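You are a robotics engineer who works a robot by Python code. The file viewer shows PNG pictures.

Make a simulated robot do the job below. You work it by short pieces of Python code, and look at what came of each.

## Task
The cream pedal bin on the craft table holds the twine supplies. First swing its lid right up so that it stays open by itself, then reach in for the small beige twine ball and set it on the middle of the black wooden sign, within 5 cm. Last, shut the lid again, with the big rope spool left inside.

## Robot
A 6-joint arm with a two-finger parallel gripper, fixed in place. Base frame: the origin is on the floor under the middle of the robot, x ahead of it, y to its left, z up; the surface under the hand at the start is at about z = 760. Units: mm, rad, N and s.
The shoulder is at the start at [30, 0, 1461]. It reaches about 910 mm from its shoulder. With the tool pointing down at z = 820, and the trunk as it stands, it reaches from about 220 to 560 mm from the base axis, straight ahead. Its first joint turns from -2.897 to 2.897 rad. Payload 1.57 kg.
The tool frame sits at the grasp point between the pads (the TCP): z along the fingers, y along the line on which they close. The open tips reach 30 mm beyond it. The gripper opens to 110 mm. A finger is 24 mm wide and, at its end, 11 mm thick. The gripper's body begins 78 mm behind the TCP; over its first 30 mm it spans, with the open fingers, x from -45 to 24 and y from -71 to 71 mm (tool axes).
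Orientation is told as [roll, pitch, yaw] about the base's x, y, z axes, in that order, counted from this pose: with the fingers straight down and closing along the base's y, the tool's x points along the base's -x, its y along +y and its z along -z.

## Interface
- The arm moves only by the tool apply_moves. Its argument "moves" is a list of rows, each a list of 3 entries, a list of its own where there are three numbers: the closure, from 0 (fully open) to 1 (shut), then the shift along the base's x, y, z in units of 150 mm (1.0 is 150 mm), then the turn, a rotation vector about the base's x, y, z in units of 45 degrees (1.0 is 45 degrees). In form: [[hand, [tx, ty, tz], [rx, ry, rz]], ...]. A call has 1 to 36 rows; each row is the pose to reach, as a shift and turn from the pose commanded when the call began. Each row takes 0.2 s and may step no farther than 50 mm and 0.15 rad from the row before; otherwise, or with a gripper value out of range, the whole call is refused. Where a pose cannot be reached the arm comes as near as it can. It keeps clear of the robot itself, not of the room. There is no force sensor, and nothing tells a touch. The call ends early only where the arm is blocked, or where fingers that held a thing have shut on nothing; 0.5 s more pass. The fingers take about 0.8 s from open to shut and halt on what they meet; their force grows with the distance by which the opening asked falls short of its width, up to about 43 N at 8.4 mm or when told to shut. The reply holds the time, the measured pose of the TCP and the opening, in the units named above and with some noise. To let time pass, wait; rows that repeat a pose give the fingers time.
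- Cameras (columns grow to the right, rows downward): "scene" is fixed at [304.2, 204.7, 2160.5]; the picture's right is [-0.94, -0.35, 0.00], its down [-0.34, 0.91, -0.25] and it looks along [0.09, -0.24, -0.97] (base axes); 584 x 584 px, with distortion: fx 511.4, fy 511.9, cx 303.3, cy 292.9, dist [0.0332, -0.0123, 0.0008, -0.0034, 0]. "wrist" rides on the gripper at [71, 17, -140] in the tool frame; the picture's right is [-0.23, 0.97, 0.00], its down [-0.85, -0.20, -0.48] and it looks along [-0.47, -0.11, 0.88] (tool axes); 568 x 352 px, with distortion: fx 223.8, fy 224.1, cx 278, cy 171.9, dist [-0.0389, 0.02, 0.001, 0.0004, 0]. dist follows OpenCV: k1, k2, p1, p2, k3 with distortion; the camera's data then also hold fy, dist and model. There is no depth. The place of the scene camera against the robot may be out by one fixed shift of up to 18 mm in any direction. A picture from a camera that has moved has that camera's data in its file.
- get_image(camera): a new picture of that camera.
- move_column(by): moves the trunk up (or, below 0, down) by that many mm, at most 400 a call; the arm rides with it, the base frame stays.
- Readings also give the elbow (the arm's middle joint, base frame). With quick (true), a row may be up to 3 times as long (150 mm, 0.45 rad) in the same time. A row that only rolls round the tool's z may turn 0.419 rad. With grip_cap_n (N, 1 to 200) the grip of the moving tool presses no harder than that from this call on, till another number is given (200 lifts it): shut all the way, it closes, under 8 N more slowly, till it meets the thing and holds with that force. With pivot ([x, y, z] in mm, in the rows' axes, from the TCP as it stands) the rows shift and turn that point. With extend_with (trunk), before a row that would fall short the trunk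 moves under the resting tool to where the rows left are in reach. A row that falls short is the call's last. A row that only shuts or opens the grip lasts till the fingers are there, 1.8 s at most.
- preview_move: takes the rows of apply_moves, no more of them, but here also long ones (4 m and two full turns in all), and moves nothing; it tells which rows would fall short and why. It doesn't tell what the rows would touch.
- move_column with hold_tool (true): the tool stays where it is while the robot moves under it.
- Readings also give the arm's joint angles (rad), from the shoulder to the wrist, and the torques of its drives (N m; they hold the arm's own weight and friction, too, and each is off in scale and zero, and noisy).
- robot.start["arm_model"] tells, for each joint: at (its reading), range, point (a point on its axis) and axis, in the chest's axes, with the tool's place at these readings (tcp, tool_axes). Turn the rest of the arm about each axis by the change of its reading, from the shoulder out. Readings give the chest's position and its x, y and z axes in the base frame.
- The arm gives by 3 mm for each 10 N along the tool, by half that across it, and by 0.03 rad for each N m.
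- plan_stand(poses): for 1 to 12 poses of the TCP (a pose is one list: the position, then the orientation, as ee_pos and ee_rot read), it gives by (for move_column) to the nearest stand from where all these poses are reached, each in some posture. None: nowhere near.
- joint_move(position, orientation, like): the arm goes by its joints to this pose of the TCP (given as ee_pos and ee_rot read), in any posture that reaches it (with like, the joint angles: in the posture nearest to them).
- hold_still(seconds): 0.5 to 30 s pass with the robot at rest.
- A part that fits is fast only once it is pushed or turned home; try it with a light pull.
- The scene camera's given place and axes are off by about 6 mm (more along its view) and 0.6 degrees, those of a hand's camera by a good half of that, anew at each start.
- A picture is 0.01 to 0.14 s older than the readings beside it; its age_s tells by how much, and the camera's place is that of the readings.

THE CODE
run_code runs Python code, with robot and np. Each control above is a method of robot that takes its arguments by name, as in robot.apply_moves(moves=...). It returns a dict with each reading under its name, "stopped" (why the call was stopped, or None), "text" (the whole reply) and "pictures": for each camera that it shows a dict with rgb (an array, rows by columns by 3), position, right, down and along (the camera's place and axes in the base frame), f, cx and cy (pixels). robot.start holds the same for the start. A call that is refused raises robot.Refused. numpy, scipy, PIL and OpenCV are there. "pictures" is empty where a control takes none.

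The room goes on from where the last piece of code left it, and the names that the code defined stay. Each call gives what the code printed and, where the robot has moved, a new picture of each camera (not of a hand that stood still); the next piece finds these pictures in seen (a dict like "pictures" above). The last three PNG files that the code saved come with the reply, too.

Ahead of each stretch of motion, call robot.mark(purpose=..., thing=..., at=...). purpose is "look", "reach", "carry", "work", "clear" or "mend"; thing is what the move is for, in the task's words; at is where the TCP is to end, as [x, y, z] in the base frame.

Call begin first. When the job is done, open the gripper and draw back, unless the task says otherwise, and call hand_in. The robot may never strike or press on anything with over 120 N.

Request:
begin()

```text
The code runs in /workdir/runs/start0.
time: 0.0
ee_pos: [469.7, 2.1, 1567.5]
ee_rot: [0.0, -0.001, 0.0]
finger_gap: 110.0
joint angles: [-0.005, 0.257, 0.0, 1.346, -0.595, 1.868, -0.59]
joint torques: [0.3, -15.92, 0.16, -6.16, -0.08, 0.02, -0.1]
elbow: [151.6, 1.1, 1785.4]
trunk travel left (down, up): [-454.0, 136.0]
chest position: [0.0, -0.0, 1460.8]
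chest axes: [[1.0, 0.0, 0.0], [0.0, 1.0, 0.0], [0.0, 0.0, 1.0]]
at 0 s; pictures: scene, wrist
```

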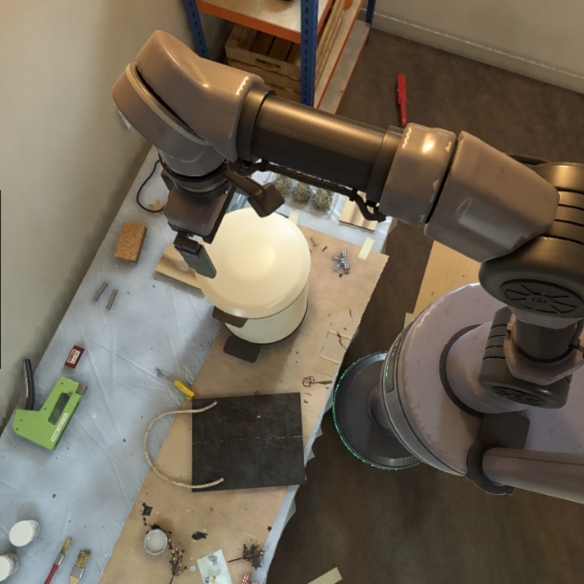

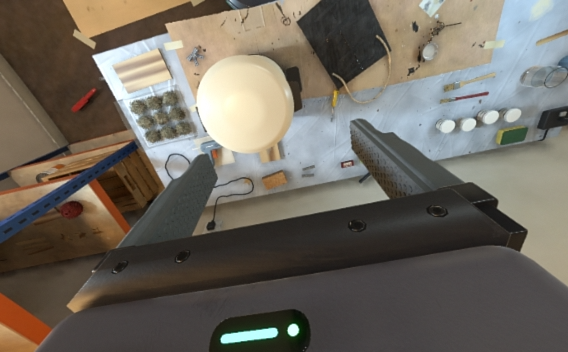

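```python
import cv2, json
from PIL import Image
s=robot.start
for k,v in s.items():
    if k!='pictures': print(k,':',v)
for c,p in s['pictures'].items():
    print(c,{k:v for k,v in p.items() if k!='rgb'})
def crop(p,box,sc,name):
    im=Image.fromarray(p['rgb']).crop(box)
    im=im.resize((im.width*sc,im.height*sc),Image.BICUBIC); im.save(name)
crop(s['pictures']['scene'],(160,180,360,380),5,'a.png')
crop(s['pictures']['wrist'],(170,0,410,200),5,'b.png')
crop(s['pictures']['scene'],(130,340,330,540),5,'c.png')
```

```text
stopped : None
text : time: 0.0
ee_pos: [469.7, 2.1, 1567.5]
ee_rot: [0.0, -0.001, 0.0]
finger_gap: 110.0
joint angles: [-0.005, 0.257, 0.0, 1.346, -0.595, 1.868, -0.59]
joint torques: [0.3, -15.92, 0.16, -6.16, -0.08, 0.02, -0.1]
elbow: [151.6, 1.1, 1785.4]
trunk travel left (down, up): [-454.0, 136.0]
chest position: [0.0, -0.0, 1460.8]
chest axes: [[1.0, 0.0, 0.0], [0.0, 1.0, 0.0], [0.0, 0.0, 1.0]]
time : 0.0
ee_pos : [469.7, 2.1, 1567.5]
ee_rot : [0.0, -0.001, 0.0]
finger_gap : 110.0
joint angles : [-0.005, 0.257, 0.0, 1.346, -0.595, 1.868, -0.59]
joint torques : [0.3, -15.92, 0.16, -6.16, -0.08, 0.02, -0.1]
elbow : [151.6, 1.1, 1785.4]
trunk travel left (down, up) : [-454.0, 136.0]
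chest position : [0.0, -0.0, 1460.8]
chest axes : [[1.0, 0.0, 0.0], [0.0, 1.0, 0.0], [0.0, 0.0, 1.0]]
arm_model : {'at': [-0.00524, 0.25604, 0.0, 1.3453, -0.59463, 1.8682, -0.58922], 'range': [[-2.86234, 2.86234], [-1.46608, 2.05949], [0.0, 0.0], [0.03491, 2.56563], [-2.86234, 2.86234], [-2.86234, 2.86234], [-3.00197, 3.00197]], 'point': [[30.0, 0.0, -161.9], [30.0, 0.0, 0.0], [56.1, 0.1, 99.6], [152.2, 0.6, 322.8], [254.7, 1.2, 356.2], [470.0, 2.3, 349.6], [470.0, 2.3, 279.6]], 'axis': [[0.0, 0.0, -1.0], [-0.0052, 1.0, 0.0], [0.0, 0.0, 0.0], [-0.0052, 1.0, 0.0], [0.9995, 0.0052, -0.0304], [0.4814, 0.7199, -0.5001], [0.0001, 0.0001, -1.0]], 'slides': [False, False, False, False, False, False, False], 'tcp': [470.0, 2.3, 106.6], 'tool_axes': [[-1.0, 0.0003, -0.0001], [0.0003, 1.0, 0.0001], [0.0001, 0.0001, -1.0]]}
scene {'position': array([ 304.2,  204.7, 2160.5]), 'right': array([-0.9358, -0.3526,  0.    ]), 'down': array([-0.341 ,  0.905 , -0.2543]), 'along': array([ 0.0897, -0.2379, -0.9671]), 'f': 511.4, 'cx': 303.3, 'cy': 292.9, 'fy': 511.9, 'dist': array([ 0.0332, -0.0123,  0.0008, -0.0034,  0.    ]), 'model': 'radial', 'age_s': 0.073}
wrist {'position': array([ 399.3,   19.1, 1708.4]), 'right': array([0.2276, 0.9738, 0.0013]), 'down': array([ 0.8547, -0.2004,  0.4788]), 'along': array([ 0.4665, -0.1078, -0.8779]), 'f': 223.8, 'cx': 278.0, 'cy': 171.9, 'fy': 224.1, 'dist': array([-0.0389,  0.02  ,  0.001 ,  0.0004,  0.    ]), 'model': 'radial', 'age_s': 0.024}
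at 0 s; pictures: a.png, b.png, c.png
```

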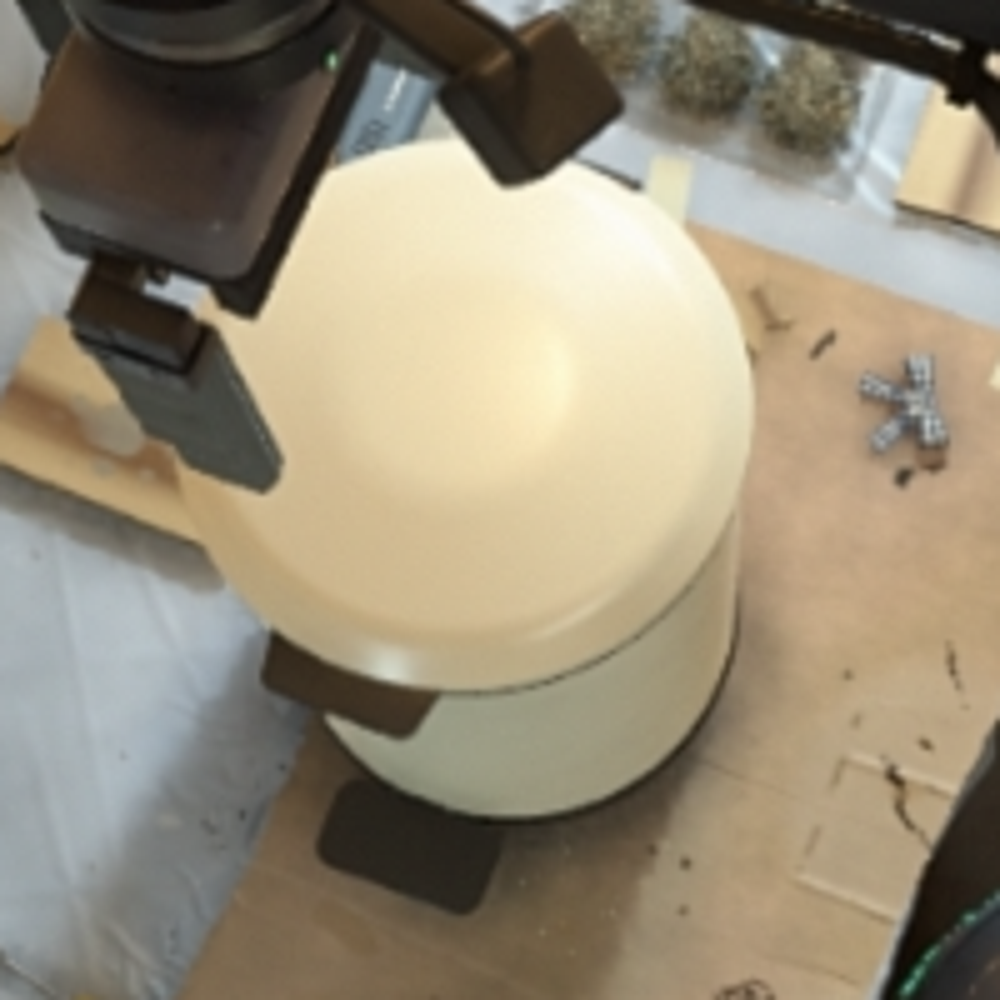

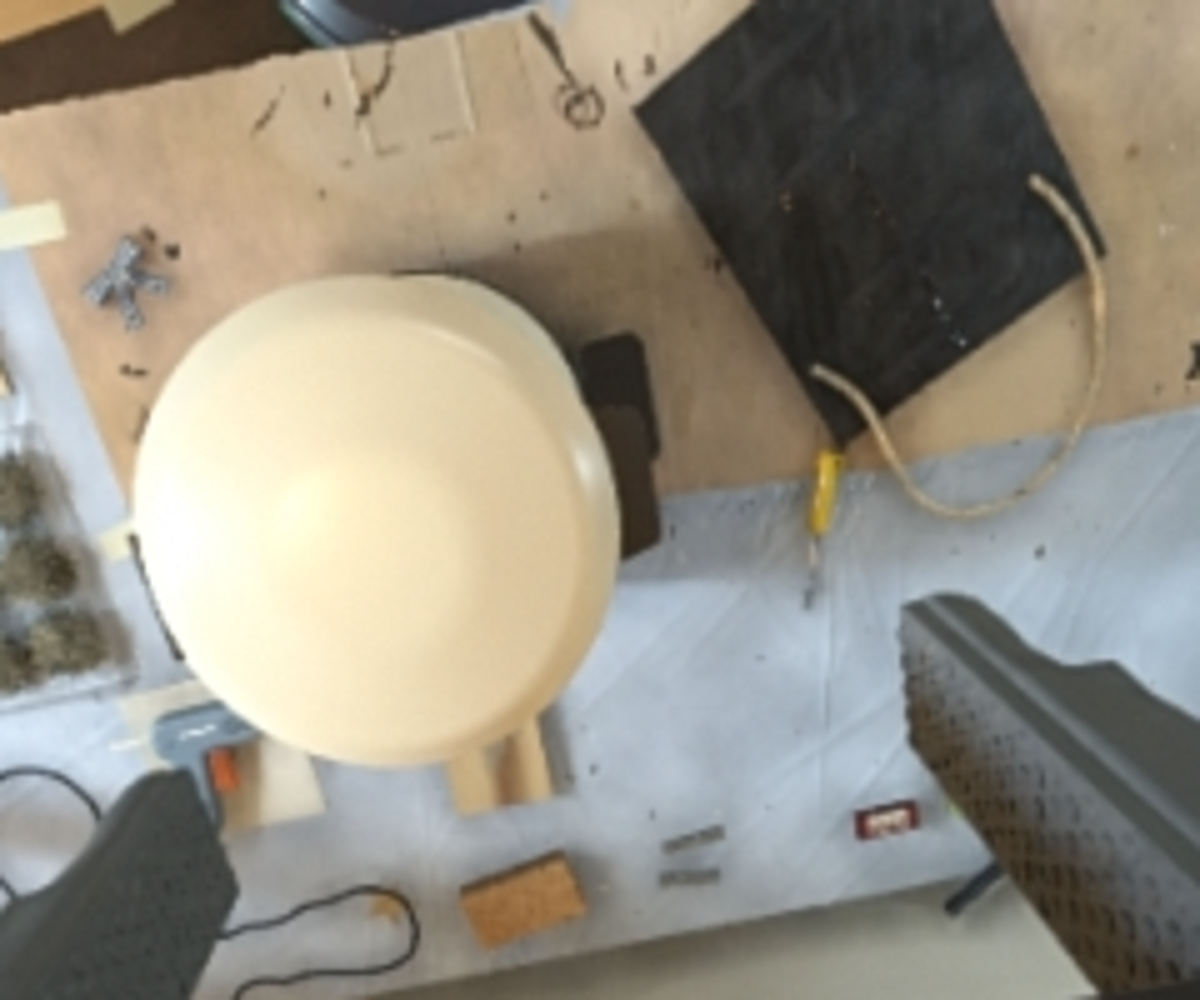

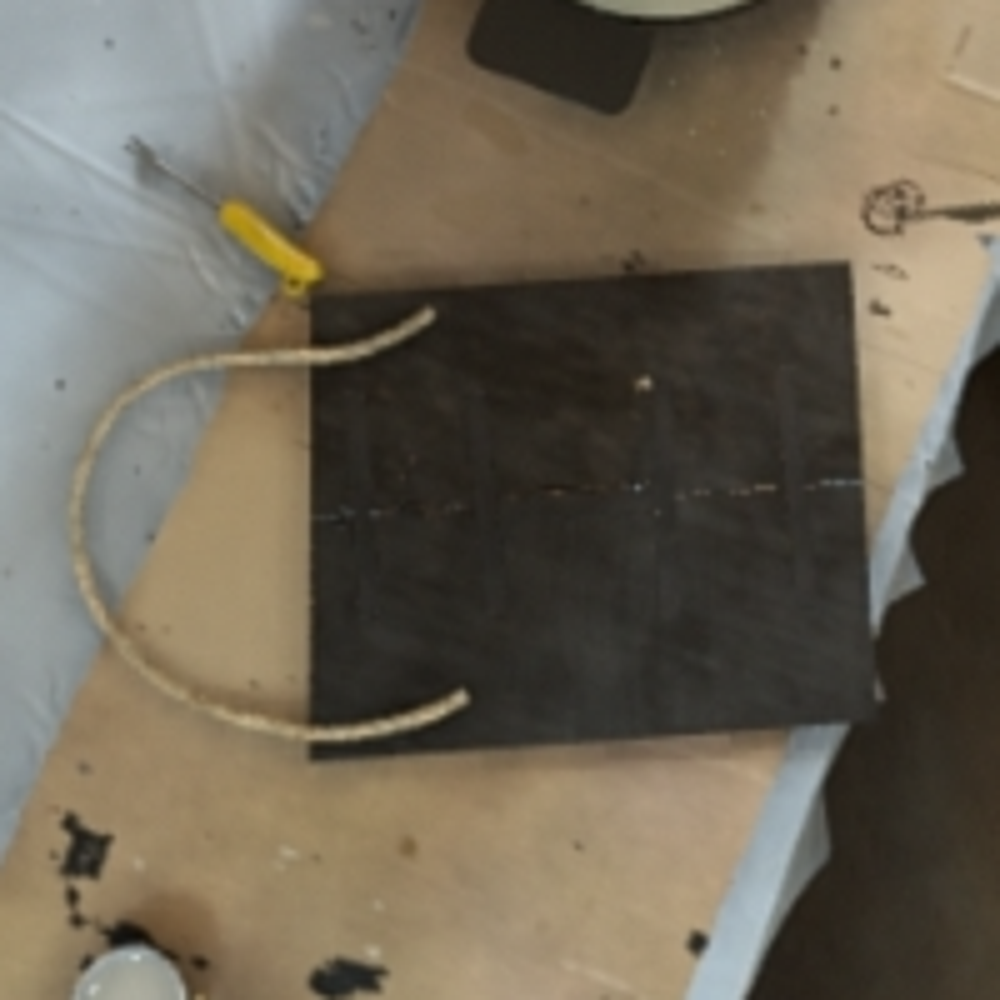

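```python
from scipy.spatial.transform import Rotation as Rot
from scipy.optimize import least_squares
np.set_printoptions(precision=3,suppress=True,linewidth=150)
def K(p): return np.array([[p['f'],0,p['cx']],[0,p['fy'],p['cy']],[0,0,1.]])
def Rc(p): return np.array([p['right'],p['down'],p['along']])
def ray(p,uv):
    n=cv2.undistortPoints(np.array([[uv]],float),K(p),np.array(p['dist']))[0,0]
    d=Rc(p).T@np.array([n[0],n[1],1]); return np.array(p['position']),d/np.linalg.norm(d)
def proj(p,X):
    X=np.atleast_2d(np.array(X,float)); Xc=(X-p['position'])@Rc(p).T
    return cv2.projectPoints(Xc,np.zeros(3),np.zeros(3),K(p),np.array(p['dist']))[0][:,0]
def onz(p,uv,z):
    o,d=ray(p,uv); return o+d*(z-o[2])/d[2]
def tri(*obs):
    A=np.zeros((3,3));b=np.zeros(3);rs=[]
    for p,uv in obs:
        o,d=ray(p,uv);M=np.eye(3)-np.outer(d,d);A+=M;b+=M@o;rs.append((o,M))
    X=np.linalg.solve(A,b); return X,np.array([np.linalg.norm(M@(X-o)) for o,M in rs])
def un(box,sc,uv): return (box[0]+(uv[0]+.5)/sc-.5, box[1]+(uv[1]+.5)/sc-.5)
S0=s['pictures']['scene'];W0=s['pictures']['wrist']
A=lambda *uv:un((160,180),5,uv);B=lambda *uv:un((170,0),5,uv);C=lambda *uv:un((130,340),5,uv)
for n,a,b in [('sign1',C(850,262),B(636,108)),('sign2',C(311,296),B(842,447)),('sign3',C(310,759),B(1107,252)),
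 ('tab+x',A(260,685),B(660,543)),('tab-x',A(412,741),B(637,405)),('tabroot+x',A(273,632),B(622,560)),('pedal-x',A(472,915),B(640,333)),('staple',A(912,402),B(126,283)),('ring',C(890,208),B(582,107)),('hinge',A(642,186),B(130,535)),('rope',C(433,314),B(815,371)),('rope2',C(466,695),B(1034,181))]:
    print(n,*tri((S0,a),(W0,b)))
for z in (760,770):
  P=np.array([onz(S0,C(*q),z) for q in [(850,262),(311,296),(310,759),(876,720)]]);print(P,P.mean(0))
  print(np.array([onz(W0,B(*q),z) for q in [(636,108),(842,447),(1107,252)]]))
```

```text
sign1 [334.484 114.031 775.296] [13.889 13.889]
sign2 [609.255 238.821 707.406] [11.604 11.604]
sign3 [506.072 450.811 735.936] [13.269 13.269]
tab+x [ 569.171   53.533 1047.755] [9.012 9.012]
tab-x [ 488.095   55.57  1086.907] [10.969 10.969]
tabroot+x [ 573.318   29.708 1048.875] [8.73 8.73]
pedal-x [478.951  86.906 761.18 ] [12.341 12.341]
staple [ 355.239 -219.389  945.514] [11.036 11.036]
ring [324.742  78.501 769.736] [14.453 14.453]
hinge [ 421.683  -50.272 1521.151] [5.776 5.776]
rope [542.256 223.204 712.866] [10.906 10.906]
rope2 [443.108 392.098 748.777] [11.779 11.779]
[[346.15  121.324 760.   ]
 [609.603 238.772 760.   ]
 [515.585 449.648 760.   ]
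 [251.624 331.783 760.   ]] [430.74  285.382 760.   ]
[[322.012 107.273 760.   ]
 [587.076 225.655 760.   ]
 [490.737 436.54  760.   ]]
[[345.851 121.919 770.   ]
 [607.422 238.528 770.   ]
 [514.075 447.899 770.   ]
 [251.999 330.875 770.   ]] [429.837 284.805 770.   ]
[[322.827 106.343 770.   ]
 [585.096 223.477 770.   ]
 [489.773 432.138 770.   ]]
at 0 s; pictures: none, as the robot has not moved
```

```python
crop(S0,(0,200,292,584),4,'a.png')
crop(W0,(380,0,568,176),6,'b.png')
crop(W0,(70,0,260,200),6,'c.png')
```

```text
at 0 s; pictures: a.png, b.png, c.png
```

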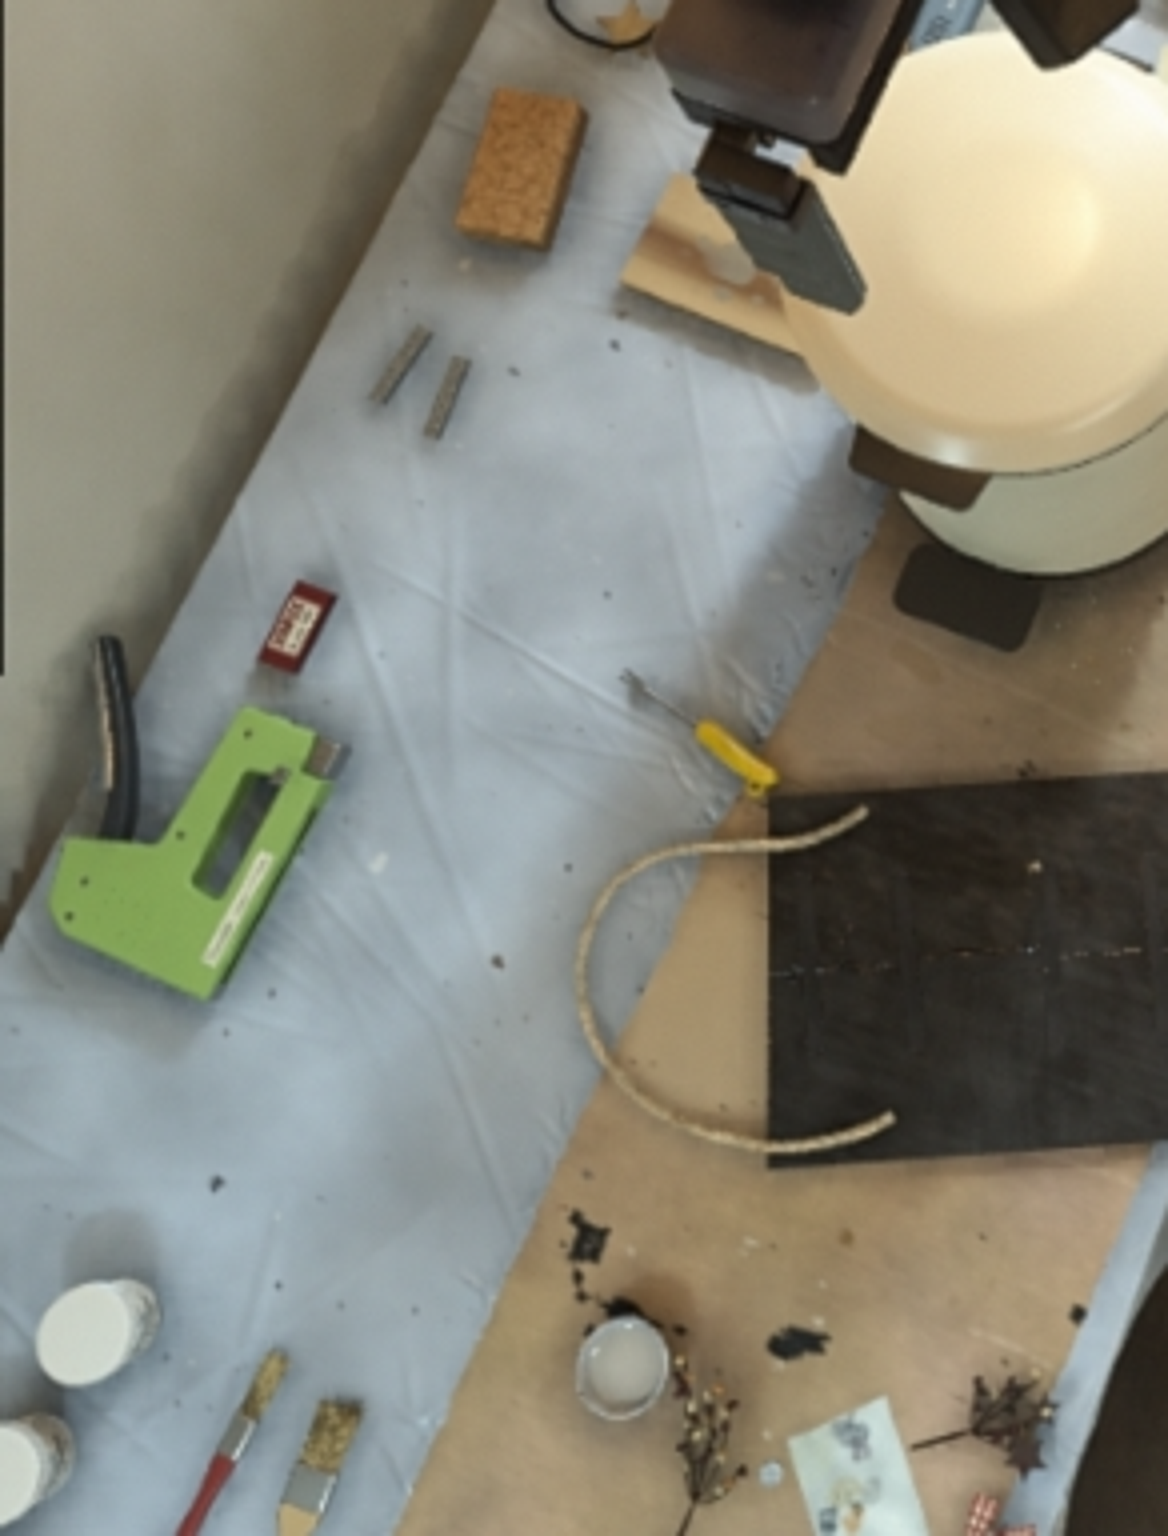

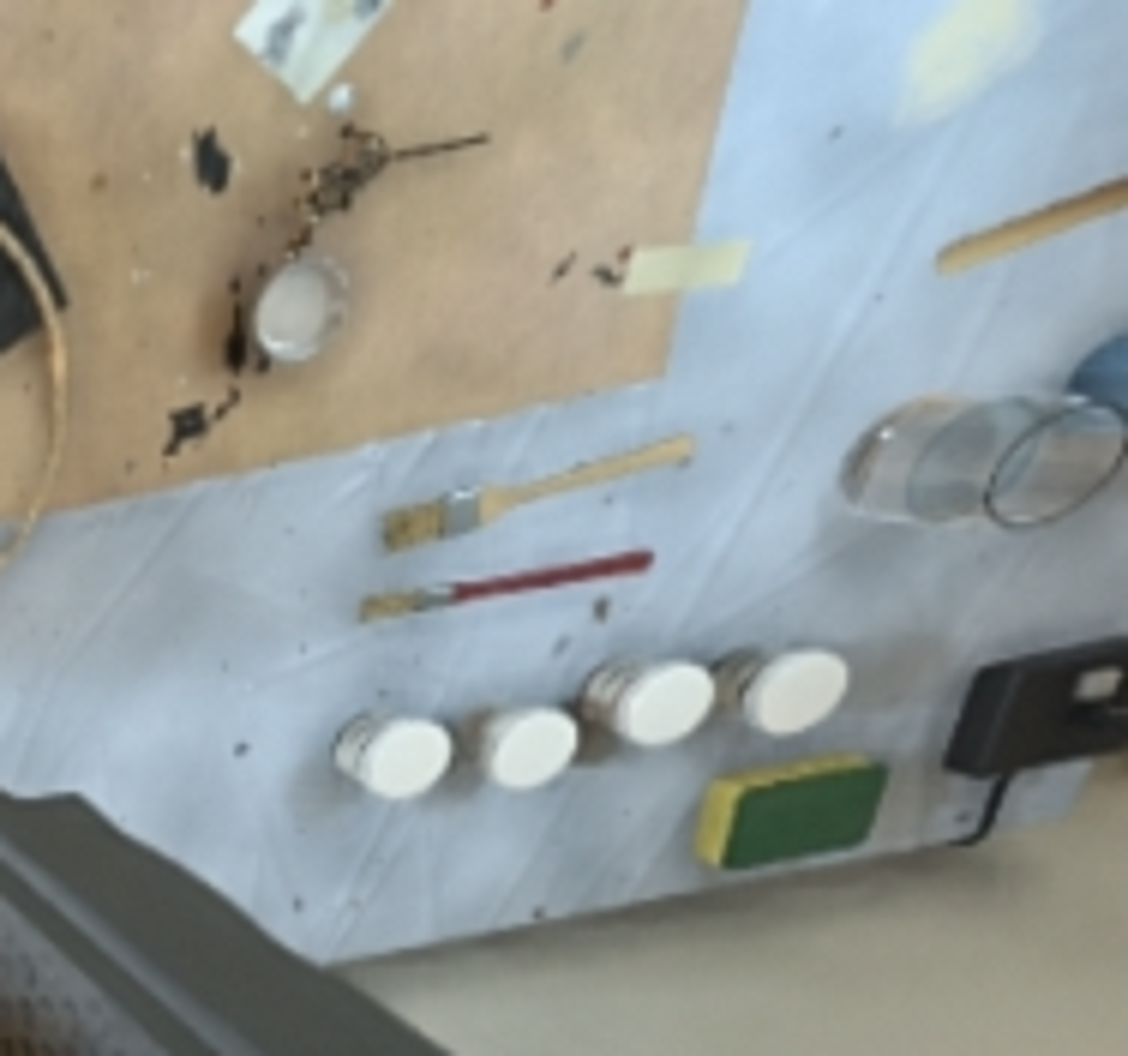

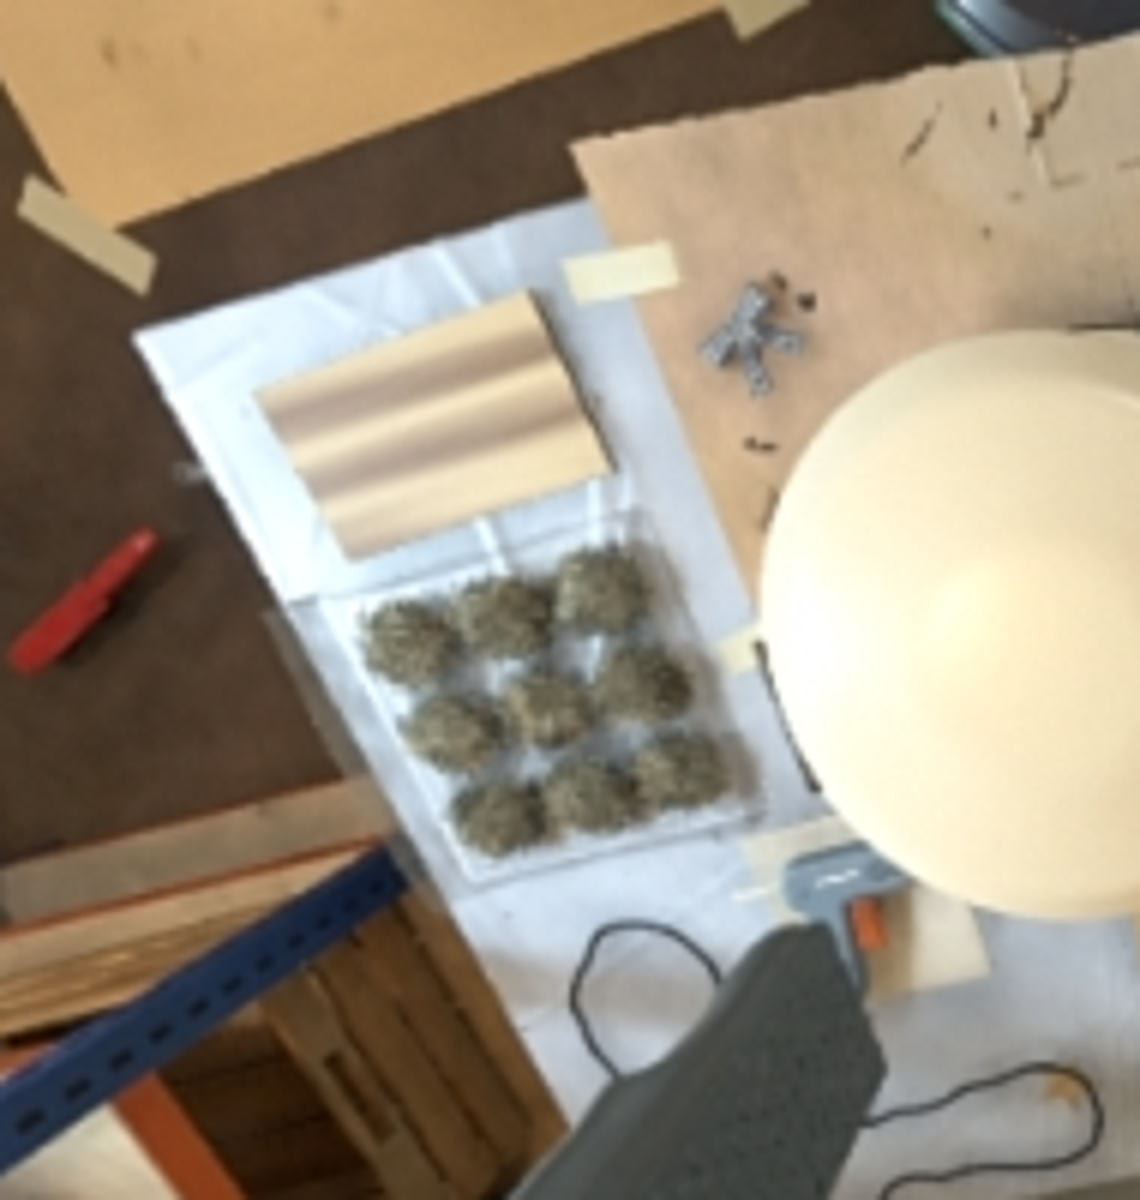

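```python
D=lambda *uv:un((0,200),4,uv);E=lambda *uv:un((380,0),6,uv);F=lambda *uv:un((70,0),6,uv)
pairs=[(C(850,262),B(636,108),768),(C(311,296),B(842,447),768),(C(310,759),B(1107,252),768),(A(912,402),B(126,283),763),(C(890,208),B(582,107),760),
(D(588,1240),E(188,422),760),(D(797,1343),E(211,162),760),(D(217,1184),E(240,748),760),(D(846,1237),E(98,181),760),(D(770,1473),E(342,97),762),
(D(497,961),B(1039,551),760),(D(614,345),B(593,769),760),(D(447,397),B(693,838),762),(D(402,364),B(689,878),762),(D(630,22),B(385,906),762),(A(903,477),F(807,300),760),(D(298,627),B(887,820),772),(C(633,262),B(716,263),760),(A(685,862),B(511,216),760)]
def adj(p,x):
    q=dict(p);R=Rot.from_rotvec(x[3:6]).as_matrix()
    q['position']=np.array(p['position'])+x[:3]
    for k in('right','down','along'):q[k]=R@np.array(p[k])
    return q
def res(x):
    q=adj(S0,x);r=[]
    for a,b,z in pairs: r+=list((proj(q,onz(W0,b,z))[0]-a)/0.5)
    return np.r_[r,x[:3]/12,x[3:]/0.008]
o=least_squares(res,np.zeros(6));print(o.x,o.fun)
S0c=adj(S0,o.x)
lidS=[A(*q) for q in [(335,168),(400,146),(600,172),(680,225),(735,305),(755,400),(738,505),(690,590),(620,650),(550,680),(470,692),(360,680),(280,636),(220,572),(185,500)]]
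lidW=[B(*q) for q in [(132,510),(143,430),(180,360),(240,305),(330,275),(600,455),(620,530),(605,620),(550,705),(470,753),(390,766),(300,750),(220,700),(160,615)]]
botS=[A(*q) for q in [(740,620),(725,690),(680,755),(610,803),(520,823),(440,812),(370,775)]]
botW=[B(*q) for q in [(400,270),(450,272),(500,290)]]
def circ(P):
    P=np.array(P)[:,:2];o=least_squares(lambda c:np.linalg.norm(P-c[:2],axis=1)-c[2],[*P.mean(0),120]);return o.x,o.fun.std()
print('bot',circ([onz(S0c,u,762) for u in botS]+[onz(W0,u,762) for u in botW]))
for z in(980,1000,1020,1040,1060,1080):
    print(z,circ([onz(S0c,u,z) for u in lidS]),circ([onz(W0,u,z) for u in lidW]))
for n,a,b in [('tab+x',A(260,685),B(660,543)),('tab-x',A(412,741),B(637,405)),('tabroot+x',A(273,632),B(622,560))]:
    print(n,*tri((S0c,a),(W0,b)))
```

```text
[-22.915   7.169   9.034  -0.017   0.001   0.001] [-0.887  1.123 -0.474  0.886  0.414  0.282 -1.517  0.446 -0.441  0.168  0.507  1.292 -0.292 -0.527  0.504 -1.571  0.681 -0.319  0.474  0.963  1.014
 -0.01   0.472 -1.226  0.445  0.109 -0.848 -0.66  -0.85  -0.493  0.579 -0.287 -0.121 -0.728 -0.96   1.059  1.158 -0.569 -1.91   0.597  0.753 -2.1
  0.115  0.136]
bot (array([510.422, -99.248, 127.383]), np.float64(0.5170610578812769))
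980 (array([ 536.052, -133.053,  143.211]), np.float64(0.8986862377146578)) (array([ 535.351, -121.504,  156.214]), np.float64(1.1166986274614248))
1000 (array([ 531.768, -127.254,  140.803]), np.float64(0.8835763458896535)) (array([ 531.615, -117.643,  151.925]), np.float64(1.0860369408205384))
1020 (array([ 527.485, -121.454,  138.396]), np.float64(0.8684664540646346)) (array([ 527.88 , -113.782,  147.636]), np.float64(1.0553752541796495))
1040 (array([ 523.201, -115.655,  135.988]), np.float64(0.853356562239635)) (array([ 524.144, -109.922,  143.346]), np.float64(1.024713567538747))
1060 (array([ 518.918, -109.856,  133.58 ]), np.float64(0.8382466704146115)) (array([ 520.409, -106.061,  139.057]), np.float64(0.9940518808978489))
1080 (array([ 514.634, -104.057,  131.172]), np.float64(0.8231367785895966)) (array([ 516.673, -102.201,  134.768]), np.float64(0.963390194256956))
tab+x [ 543.367   49.989 1110.45 ] [1.255 1.255]
tab-x [ 472.909   50.646 1115.599] [0.983 0.983]
tabroot+x [ 545.077   28.526 1120.263] [1.339 1.339]
at 0 s; pictures: none, as the robot has not moved
```

```python
from scipy.spatial.transform import Slerp
from scipy.interpolate import CubicSpline, PchipInterpolator
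AM=s['arm_model'];R0=np.diag([-1.,1,-1])
def rpy(r,p=0,y=0): return Rot.from_euler('xyz',[r,p,y],degrees=True)
def fk(q,chest=1460.8):
    R=np.eye(3);t=np.zeros(3);pts=[];axs=[]
    for i in range(7):
        a=np.array(AM['axis'][i]);p=np.array(AM['point'][i])
        pts.append(R@p+t+[0,0,chest]);axs.append(R@a)
        Ri=Rot.from_rotvec(a*(q[i]-AM['at'][i])).as_matrix()
        t=t+R@(p-Ri@p);R=R@Ri
    return R@np.array(AM['tcp'])+t+[0,0,chest],Rot.from_matrix(R),np.array(pts),np.array(axs)
idx=[0,1,3,4,5,6];rg=np.array(AM['range'])[idx]
def ik(P,R,q0,chest=1460.8):
    def f(x):
        q=np.zeros(7);q[idx]=x;p,r,_,_=fk(q,chest);return np.r_[p-P,200*(r*R.inv()).as_rotvec()]
    o=least_squares(f,np.clip(np.array(q0)[idx],rg[:,0]+1e-4,rg[:,1]-1e-4),bounds=(rg[:,0],rg[:,1]));q=np.zeros(7);q[idx]=o.x;return q,np.linalg.norm(o.fun)
cur=dict(P=np.array([470.,2.3,1567.4]),R=rpy(0),g=110.)
def rows(poses):
    return [[float(np.clip(1-g/110,0,1)),[float(v) for v in (np.array(P)-cur['P'])/150],[float(v) for v in (R*cur['R'].inv()).as_rotvec()/(np.pi/4)]] for P,R,g in poses]
def path(way,step=40,astep=0.125,ease=True):
    # smooth path from the commanded pose through way points (P,R,gap)
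    W=[(cur['P'],cur['R'],cur['g'])]+[(np.array(P,float),R,g) for P,R,g in way]
    V=np.array([np.r_[P,(R*cur['R'].inv()).as_rotvec(),g] for P,R,g in W])
    def L(V): return np.r_[0,np.cumsum(np.maximum(np.maximum(np.linalg.norm(np.diff(V[:,:3],axis=0),axis=1)/step,np.linalg.norm(np.diff(V[:,3:6],axis=0),axis=1)/astep),1e-6))]
    t=L(V);sp=PchipInterpolator(t,V);tt=np.linspace(0,t[-1],600);l=L(sp(tt))
    n=max(2,int(np.ceil(l[-1]+(1.2 if ease else 0))));w=np.ones(n)
    if ease and n>=3: w[0]=.6;w[-1]=.4;w[-2]=.8
    u=np.cumsum(w)/w.sum()*l[-1];X=sp(np.interp(u,l,tt))
    return [(x[:3],Rot.from_rotvec(x[3:6])*cur['R'],x[6]) for x in X]
last=s
def go(poses,**k):
    global last
    last=robot.apply_moves(moves=rows(poses),**k);print(last['text'])
    if last['stopped'] is None: cur.update(P=np.array(poses[-1][0],float),R=poses[-1][1],g=poses[-1][2])
    else: print('STOPPED',last['stopped'])
    return last
def check(poses,chest=None):
    q=last['joint angles'];chest=chest or last['chest position'][2]
    for P,R,g in poses:
        q,e=ik(np.array(P),R,q,chest);pts=fk(q,chest)[2];print(np.round(P),R.as_euler('xyz',degrees=True).round(),round(g),q.round(2),round(e,1),'elb',pts[3].round(),'wr',pts[5].round())
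ap=path([((495,130,1350),rpy(-35),80),((508,150,1150),rpy(-70),60)])
arc=[]
for a in range(0,121,10):
    t=np.radians(a);arc.append((np.array([508,-232+290*np.cos(t),1108+290*np.sin(t)]),rpy(-75+a*0.85),20))
check(ap+arc)
print(robot.preview_move(moves=rows(ap+arc))['text'])
```

```text
[ 473.   18. 1550.] [-3.  0.  0.] 107 [-0.07  0.26  0.    1.39 -0.61  1.8  -0.49] 0.0 elb [ 154.    8. 1783.] wr [ 473.   29. 1793.]
[ 477.   43. 1521.] [-7.  0.  0.] 103 [-0.16  0.29  0.    1.45 -0.65  1.71 -0.34] 0.0 elb [ 162.   22. 1779.] wr [ 477.   73. 1762.]
[ 481.   66. 1490.] [-12.   0.   0.] 98 [-0.25  0.34  0.    1.48 -0.7   1.64 -0.19] 0.0 elb [ 175.   38. 1772.] wr [ 481.  117. 1728.]
[ 484.   87. 1458.] [-17.   0.   0.] 94 [-0.34  0.41  0.    1.5  -0.77  1.6  -0.06] 0.0 elb [ 191.   56. 1761.] wr [ 484.  159. 1690.]
[ 488.  106. 1424.] [-23.   0.   0.] 89 [-0.41  0.5   0.    1.5  -0.84  1.59  0.07] 0.0 elb [ 210.   78. 1745.] wr [ 488.  200. 1648.]
[ 492.  120. 1388.] [-29.   0.   0.] 85 [-0.47  0.6   0.    1.48 -0.93  1.59  0.17] 0.0 elb [ 230.  102. 1723.] wr [ 492.  237. 1601.]
[ 495.  130. 1350.] [-35.   0.   0.] 80 [-0.52  0.72  0.    1.44 -1.01  1.62  0.26] 0.0 elb [ 249.  127. 1695.] wr [ 495.  269. 1550.]
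[ 498.  136. 1312.] [-41.   0.   0.] 76 [-0.57  0.85  0.    1.38 -1.11  1.66  0.32] 0.0 elb [ 268.  151. 1660.] wr [ 498.  297. 1494.]
[ 501.  142. 1274.] [-48.   0.   0.] 72 [-0.6   1.    0.    1.29 -1.2   1.74  0.36] 0.0 elb [ 284.  174. 1617.] wr [ 501.  322. 1436.]
[ 503.  146. 1235.] [-55.   0.   0.] 68 [-0.63  1.16  0.    1.16 -1.31  1.85  0.35] 0.0 elb [ 296.  194. 1565.] wr [ 503.  344. 1375.]
[ 506.  149. 1196.] [-62.   0.   0.] 64 [-0.65  1.34  0.    0.98 -1.44  2.    0.29] 0.0 elb [ 302.  208. 1503.] wr [ 506.  363. 1312.]
[ 507.  150. 1165.] [-67.   0.   0.] 61 [-0.66  1.52  0.    0.77 -1.58  2.17  0.17] 0.0 elb [ 301.  213. 1442.] wr [ 507.  374. 1260.]
[ 508.  150. 1150.] [-70.   0.   0.] 60 [-0.67  1.63  0.    0.62 -1.69  2.28  0.07] 0.0 elb [ 297.  211. 1404.] wr [ 508.  378. 1233.]
[ 508.   58. 1108.] [-75.   0.   0.] 20 [-0.55  1.64  0.    0.85 -1.67  2.05  0.34] 0.0 elb [ 320.  178. 1401.] wr [ 508.  293. 1171.]
[ 508.   54. 1158.] [-66.   0.   0.] 20 [-0.52  1.36  0.    1.18 -1.49  1.81  0.49] 0.0 elb [ 327.  172. 1496.] wr [ 508.  276. 1255.]
[ 508.   41. 1207.] [-58.   0.   0.] 20 [-0.48  1.13  0.    1.4  -1.37  1.62  0.54] 0.0 elb [ 320.  149. 1574.] wr [ 508.  247. 1336.]
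[ 508.   19. 1253.] [-50.   0.   0.] 20 [-0.4   0.93  0.    1.55 -1.26  1.47  0.51] 0.0 elb [ 302.  116. 1638.] wr [ 508.  204. 1411.]
[ 508.  -10. 1294.] [-41.   0.   0.] 20 [-0.3   0.75  0.    1.65 -1.14  1.33  0.41] 0.0 elb [ 279.   78. 1687.] wr [ 508.  150. 1478.]
[ 508.  -46. 1330.] [-32.   0.   0.] 20 [-0.18  0.61  0.    1.7  -1.    1.23  0.23] 0.0 elb [ 253.   40. 1721.] wr [ 508.   85. 1535.]
[ 508.  -87. 1359.] [-24.   0.   0.] 20 [-0.02  0.52  0.    1.69 -0.83  1.18 -0.01] 0.0 elb [ 232.    5. 1741.] wr [ 508.   12. 1581.]
[ 508. -133. 1381.] [-16.   0.   0.] 20 [ 0.14  0.49  0.    1.63 -0.64  1.19 -0.3 ] 0.0 elb [ 221.  -27. 1747.] wr [ 508.  -68. 1615.]
[ 508. -182. 1394.] [-7.  0.  0.] 20 [ 0.31  0.52  0.    1.51 -0.49  1.27 -0.6 ] 0.0 elb [ 222.  -61. 1741.] wr [ 508. -152. 1635.]
[ 508. -232. 1398.] [2. 0. 0.] 20 [ 0.46  0.61  0.    1.34 -0.39  1.43 -0.88] 0.0 elb [ 232. -101. 1722.] wr [ 508. -238. 1641.]
[ 508. -282. 1394.] [10.  0.  0.] 20 [ 0.6   0.76  0.    1.09 -0.36  1.67 -1.13] 0.0 elb [ 248. -148. 1684.] wr [ 508. -325. 1633.]
[ 508. -331. 1381.] [18.  0.  0.] 20 [ 0.71  1.01  0.    0.68 -0.44  2.04 -1.39] 0.0 elb [ 265. -201. 1613.] wr [ 508. -408. 1611.]
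[ 508. -377. 1359.] [27.  0.  0.] 20 [ 0.8   1.29  0.    0.22 -0.57  2.42 -1.64] 19.0 elb [ 267. -244. 1522.] wr [ 486. -469. 1578.]
would fall short: row 26 (row 26: the arm is stretched; short by 29.0 mm and 0.087 rad; no clear posture reaches the last pose from here; it does with the tool turned by [-0.524, 0.0, 0.0] rad about the base axes; with extend_with the robot looks for a place from which the rows are in reach)
at 0 s; pictures: scene, wrist
```

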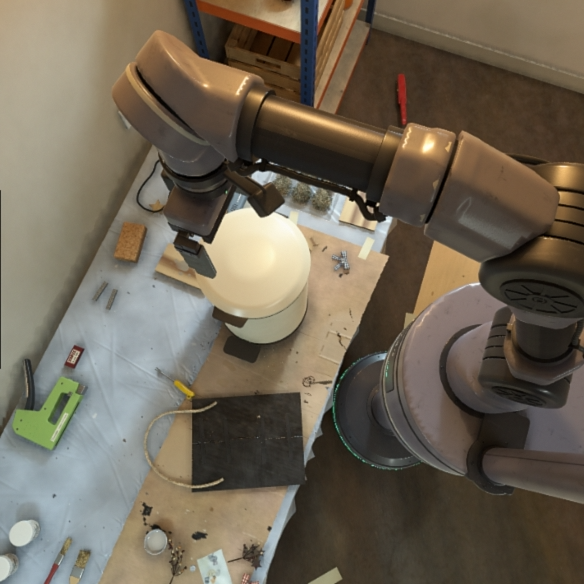

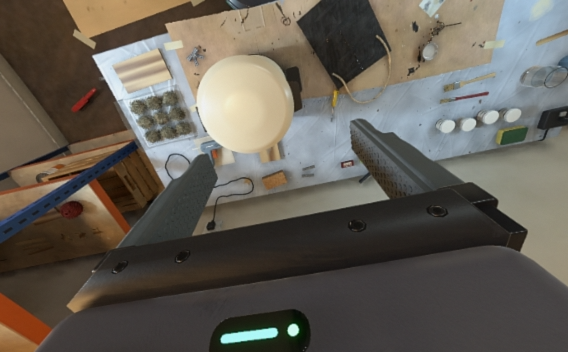

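```python
robot.mark(purpose="reach",thing="tab of the pedal bin's lid",at=[504,135,1205])
r=go(path([((490,105,1380),rpy(-30),85),((504,135,1205),rpy(-58),64)]))
```

```text
time: 2.9
ee_pos: [503.9, 133.0, 1205.2]
ee_rot: [-1.016, 0.004, 0.0]
finger_gap: 65.7
joint angles: [-0.621, 1.246, 0.0, 1.129, -1.351, 1.859, 0.377]
joint torques: [0.21, -26.66, 0.02, -4.0, -0.82, 0.3, -0.05]
elbow: [304.0, 195.1, 1535.9]
joints allow a turn about the tool's z of: [2.618, -3.316]
trunk travel left (down, up): [-454.0, 136.0]
chest position: [0.2, -0.0, 1460.8]
chest axes: [[1.0, 0.0, -0.0001], [0.0, 1.0, 0.0], [0.0001, 0.0, 1.0]]
at 3 s; pictures: scene, wrist
```

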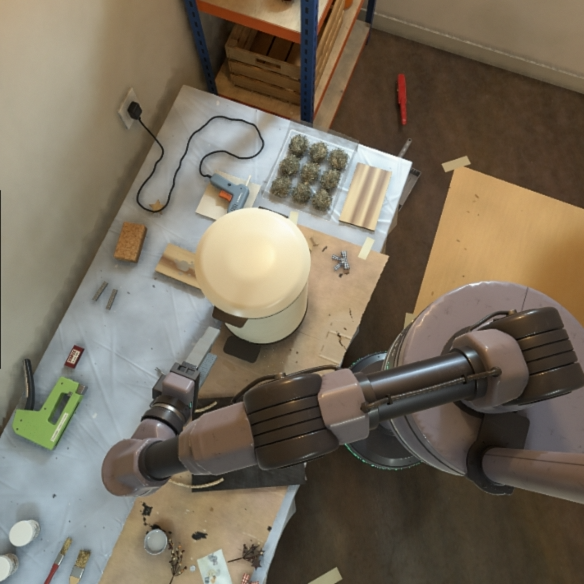

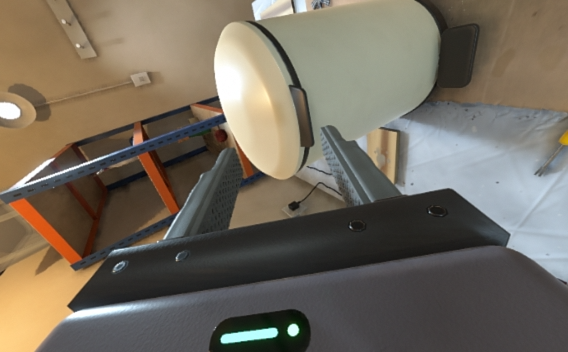

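```python
S1=seen['scene'];W1=seen['wrist']
crop(W1,(200,10,350,190),6,'a.png')
crop(W1,(400,0,568,190),6,'b.png')
crop(S1,(160,180,360,400),5,'c.png')
print({k:v for k,v in W1.items() if k!='rgb'})
```

```text
{'position': array([ 433.4,  261.2, 1264.6]), 'right': array([ 0.225,  0.514, -0.828]), 'down': array([0.856, 0.301, 0.42 ]), 'along': array([ 0.465, -0.803, -0.373]), 'f': 223.8, 'cx': 278.0, 'cy': 171.9, 'fy': 224.1, 'dist': array([-0.039,  0.02 ,  0.001,  0.   ,  0.   ]), 'model': 'radial', 'age_s': 0.025}
at 3 s; pictures: a.png, b.png, c.png
```

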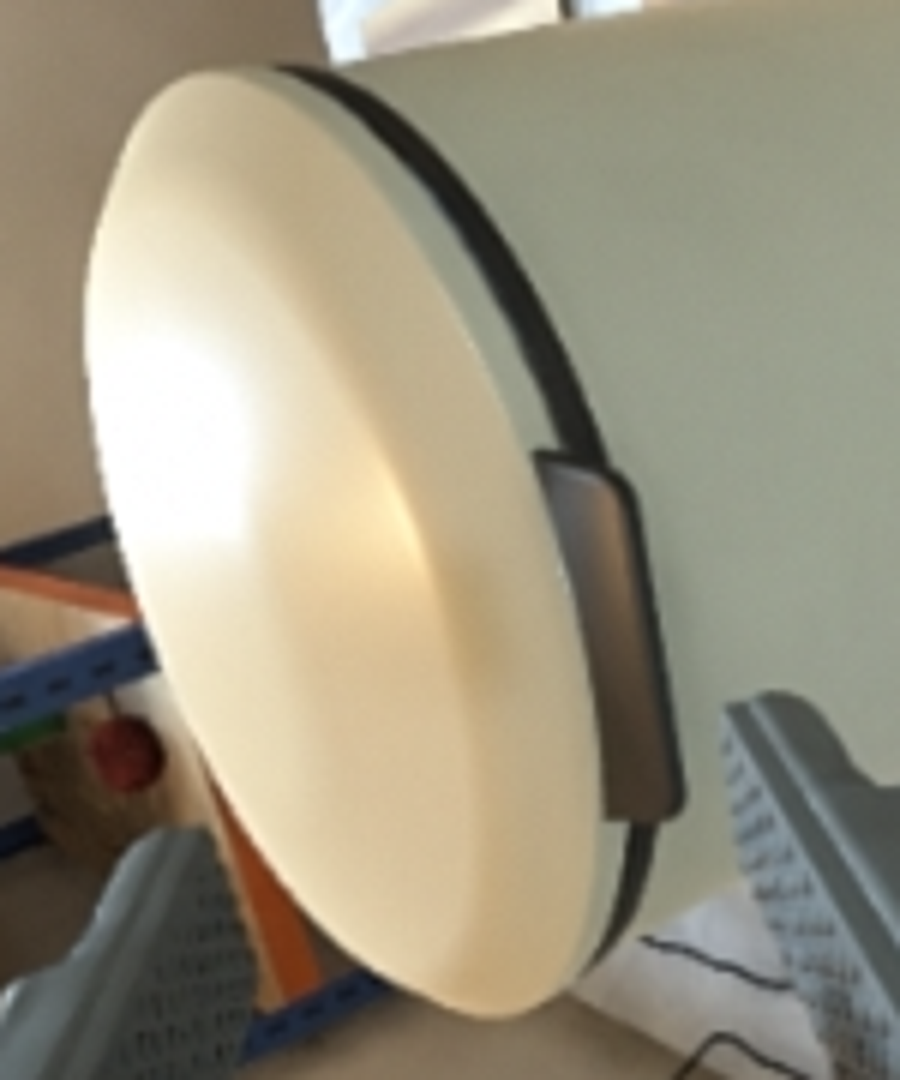

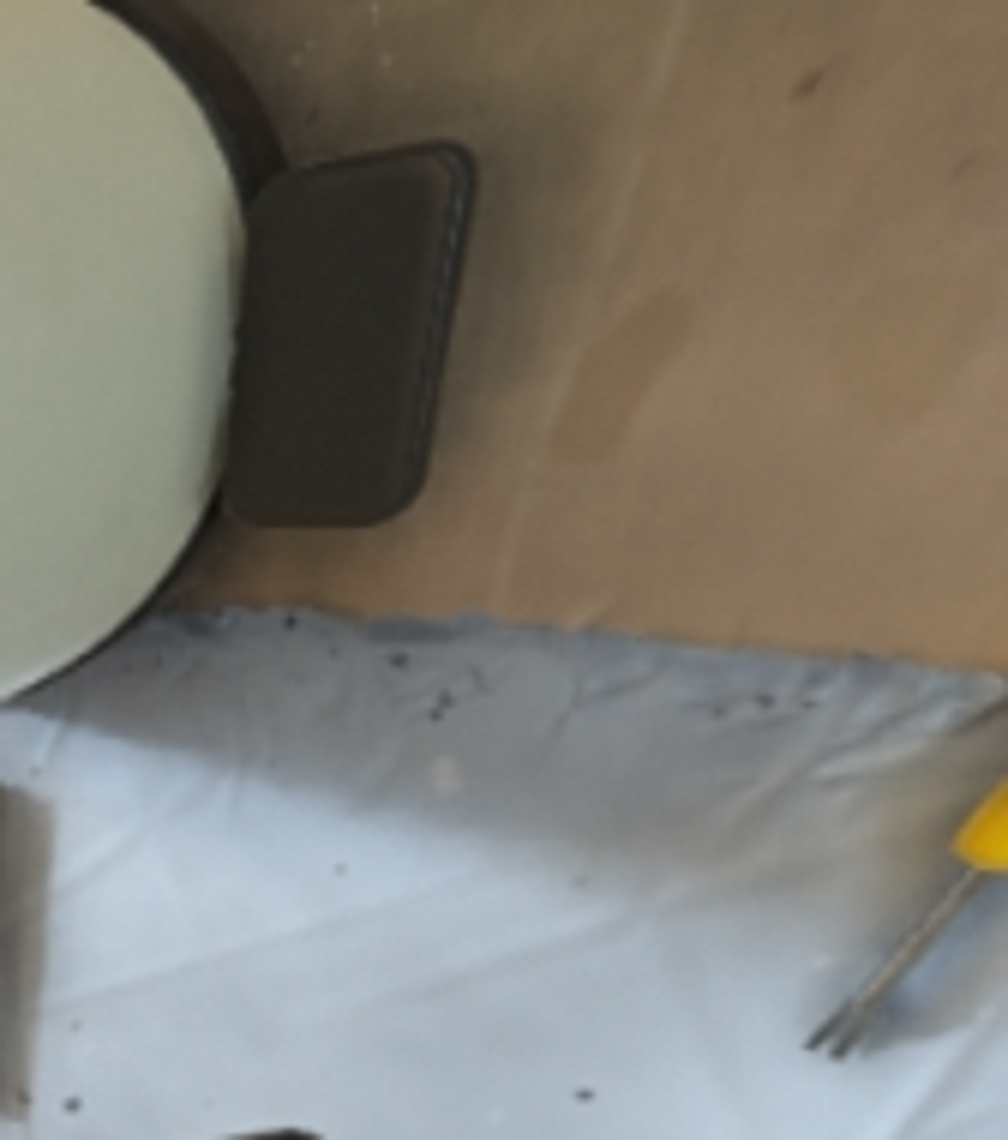

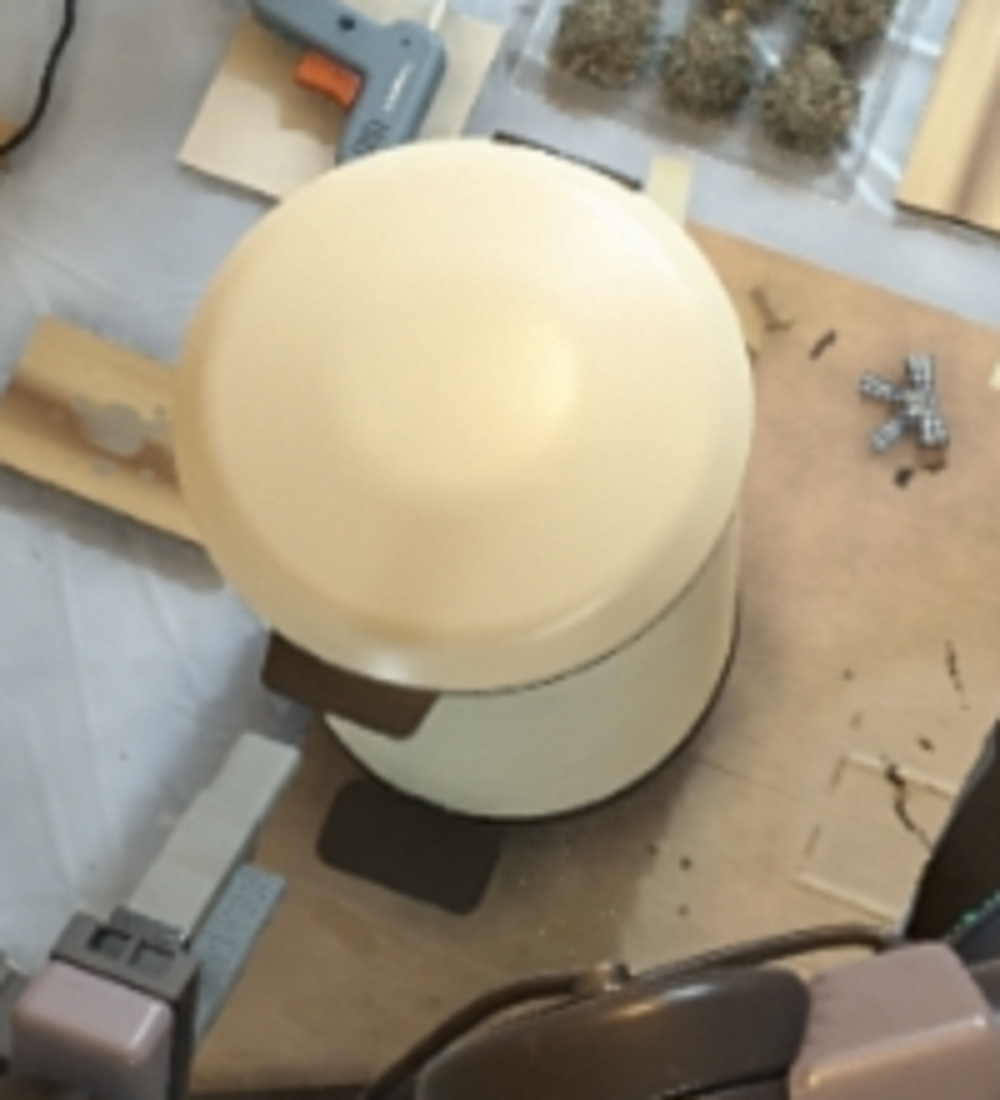

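```python
G=lambda *uv:un((200,10),6,uv);H=lambda *uv:un((400,0),6,uv)
r1=r
def wadj(p,x):
    R=Rc(p).T;return adj(p,np.r_[R@x[:3],R@x[3:6]])
def toolpt(r,v): return np.array(r['ee_pos'])+Rot.from_euler('xyz',r['ee_rot']).as_matrix()@R0@np.array(v,float)
views={'S':S0,'W0':W0,'W1':W1}
pts={f't{i}':([('S',a),('W0',b)],z) for i,(a,b,z) in enumerate(pairs)}
pts.update({
'tab+x':([('S',A(258,686)),('W0',B(661,544)),('W1',G(684,819))],None),
'tab-x':([('S',A(412,743)),('W0',B(639,404)),('W1',G(623,478))],None),
'root+x':([('S',A(273,631)),('W0',B(621,561)),('W1',G(603,820))],None),
'root-x':([('S',A(441,691)),('W0',B(586,408)),('W1',G(533,454))],None),
'ped-x':([('S',A(475,919)),('W0',B(641,329)),('W1',H(467,143))],None),
'ped+x':([('S',A(312,861)),('W1',H(418,528))],None),
'spot':([('S',D(607,594)),('W0',B(761,657)),('W1',H(584,1095))],760),
'spot2':([('S',D(614,345)),('W0',B(593,769)),('W1',H(72,1104))],760),
'spot3':([('S',A(243,816)),('W1',H(399,660))],760),
'hinge-x':([('S',A(643,183)),('W0',B(128,535))],None),
'hinge+x':([('S',A(496,131)),('W0',B(175,661))],None),
})
known=[('S',A(274,742),toolpt(r1,[0,-(65.7/2+4),30])),('S',A(263,872),toolpt(r1,[0,65.7/2,30]))]
def bundle():
    names=list(pts)
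    X0=np.array([onz(views[pts[n][0][-1][0]],pts[n][0][-1][1],pts[n][1] or (1105 if 'ped' not in n else 780)) for n in names])
    def cams(x): return {k:(adj(v,x[:6]) if k[0]=='S' else wadj(v,x[6:12])) for k,v in views.items()}
    def f(x):
        c=cams(x);X=x[13:].reshape(-1,3);r=[]
        for n,Xi in zip(names,X):
            for k,uv in pts[n][0]: r+=list((proj(c[k],Xi)[0]-uv)/0.45)
            if pts[n][1]: r.append((Xi[2]-pts[n][1]-x[12])/2)
            if 'hinge' in n: r.append((Xi[2]-1110)/8)
        for k,uv,P in known: r+=list((proj(c[k],P)[0]-uv)/1.0)
        return np.r_[r,x[:3]/11,x[3:6]/0.008,x[6:9]/2.5,x[9:12]/0.005,x[12]/4]
    o=least_squares(f,np.r_[np.zeros(13),X0.ravel()],x_scale='jac')
    print(o.x[:13],o.fun.std());X=dict(zip(names,o.x[13:].reshape(-1,3)))
    for n in names:
        if n[0]!='t' or n[1]=='a' or n in('t0','t1','t2'): print(n,X[n])
    return o.x[:13],X,cams(o.x)
print([(proj(S0c,P)[0],uv) for k,uv,P in known])
cal,X,cm=bundle()
```

```text
[(array([212.403, 328.937]), (214.4, 328.0)), (array([209.961, 352.14 ]), (212.2, 354.0))]
[-17.126   1.245  11.314  -0.01    0.003   0.001  -1.48   -0.158   2.862  -0.001   0.004   0.003  -5.66 ] 0.45424876060250746
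t0 [325.449 108.135 762.599]
t1 [589.855 226.343 762.551]
t2 [494.594 437.658 762.423]
tab+x [ 545.862   51.224 1111.937]
tab-x [ 476.433   52.239 1113.519]
root+x [ 548.988   28.495 1116.671]
root-x [ 471.968   26.886 1114.971]
ped-x [464.885  82.411 801.172]
ped+x [559.146  84.149 794.888]
spot [752.107 140.285 753.166]
spot2 [824.216 -25.596 753.578]
spot3 [611.609  70.401 754.513]
hinge-x [ 477.502 -221.026 1109.973]
hinge+x [ 548.207 -221.734 1109.925]
at 3 s; pictures: none, as the robot has not moved
```

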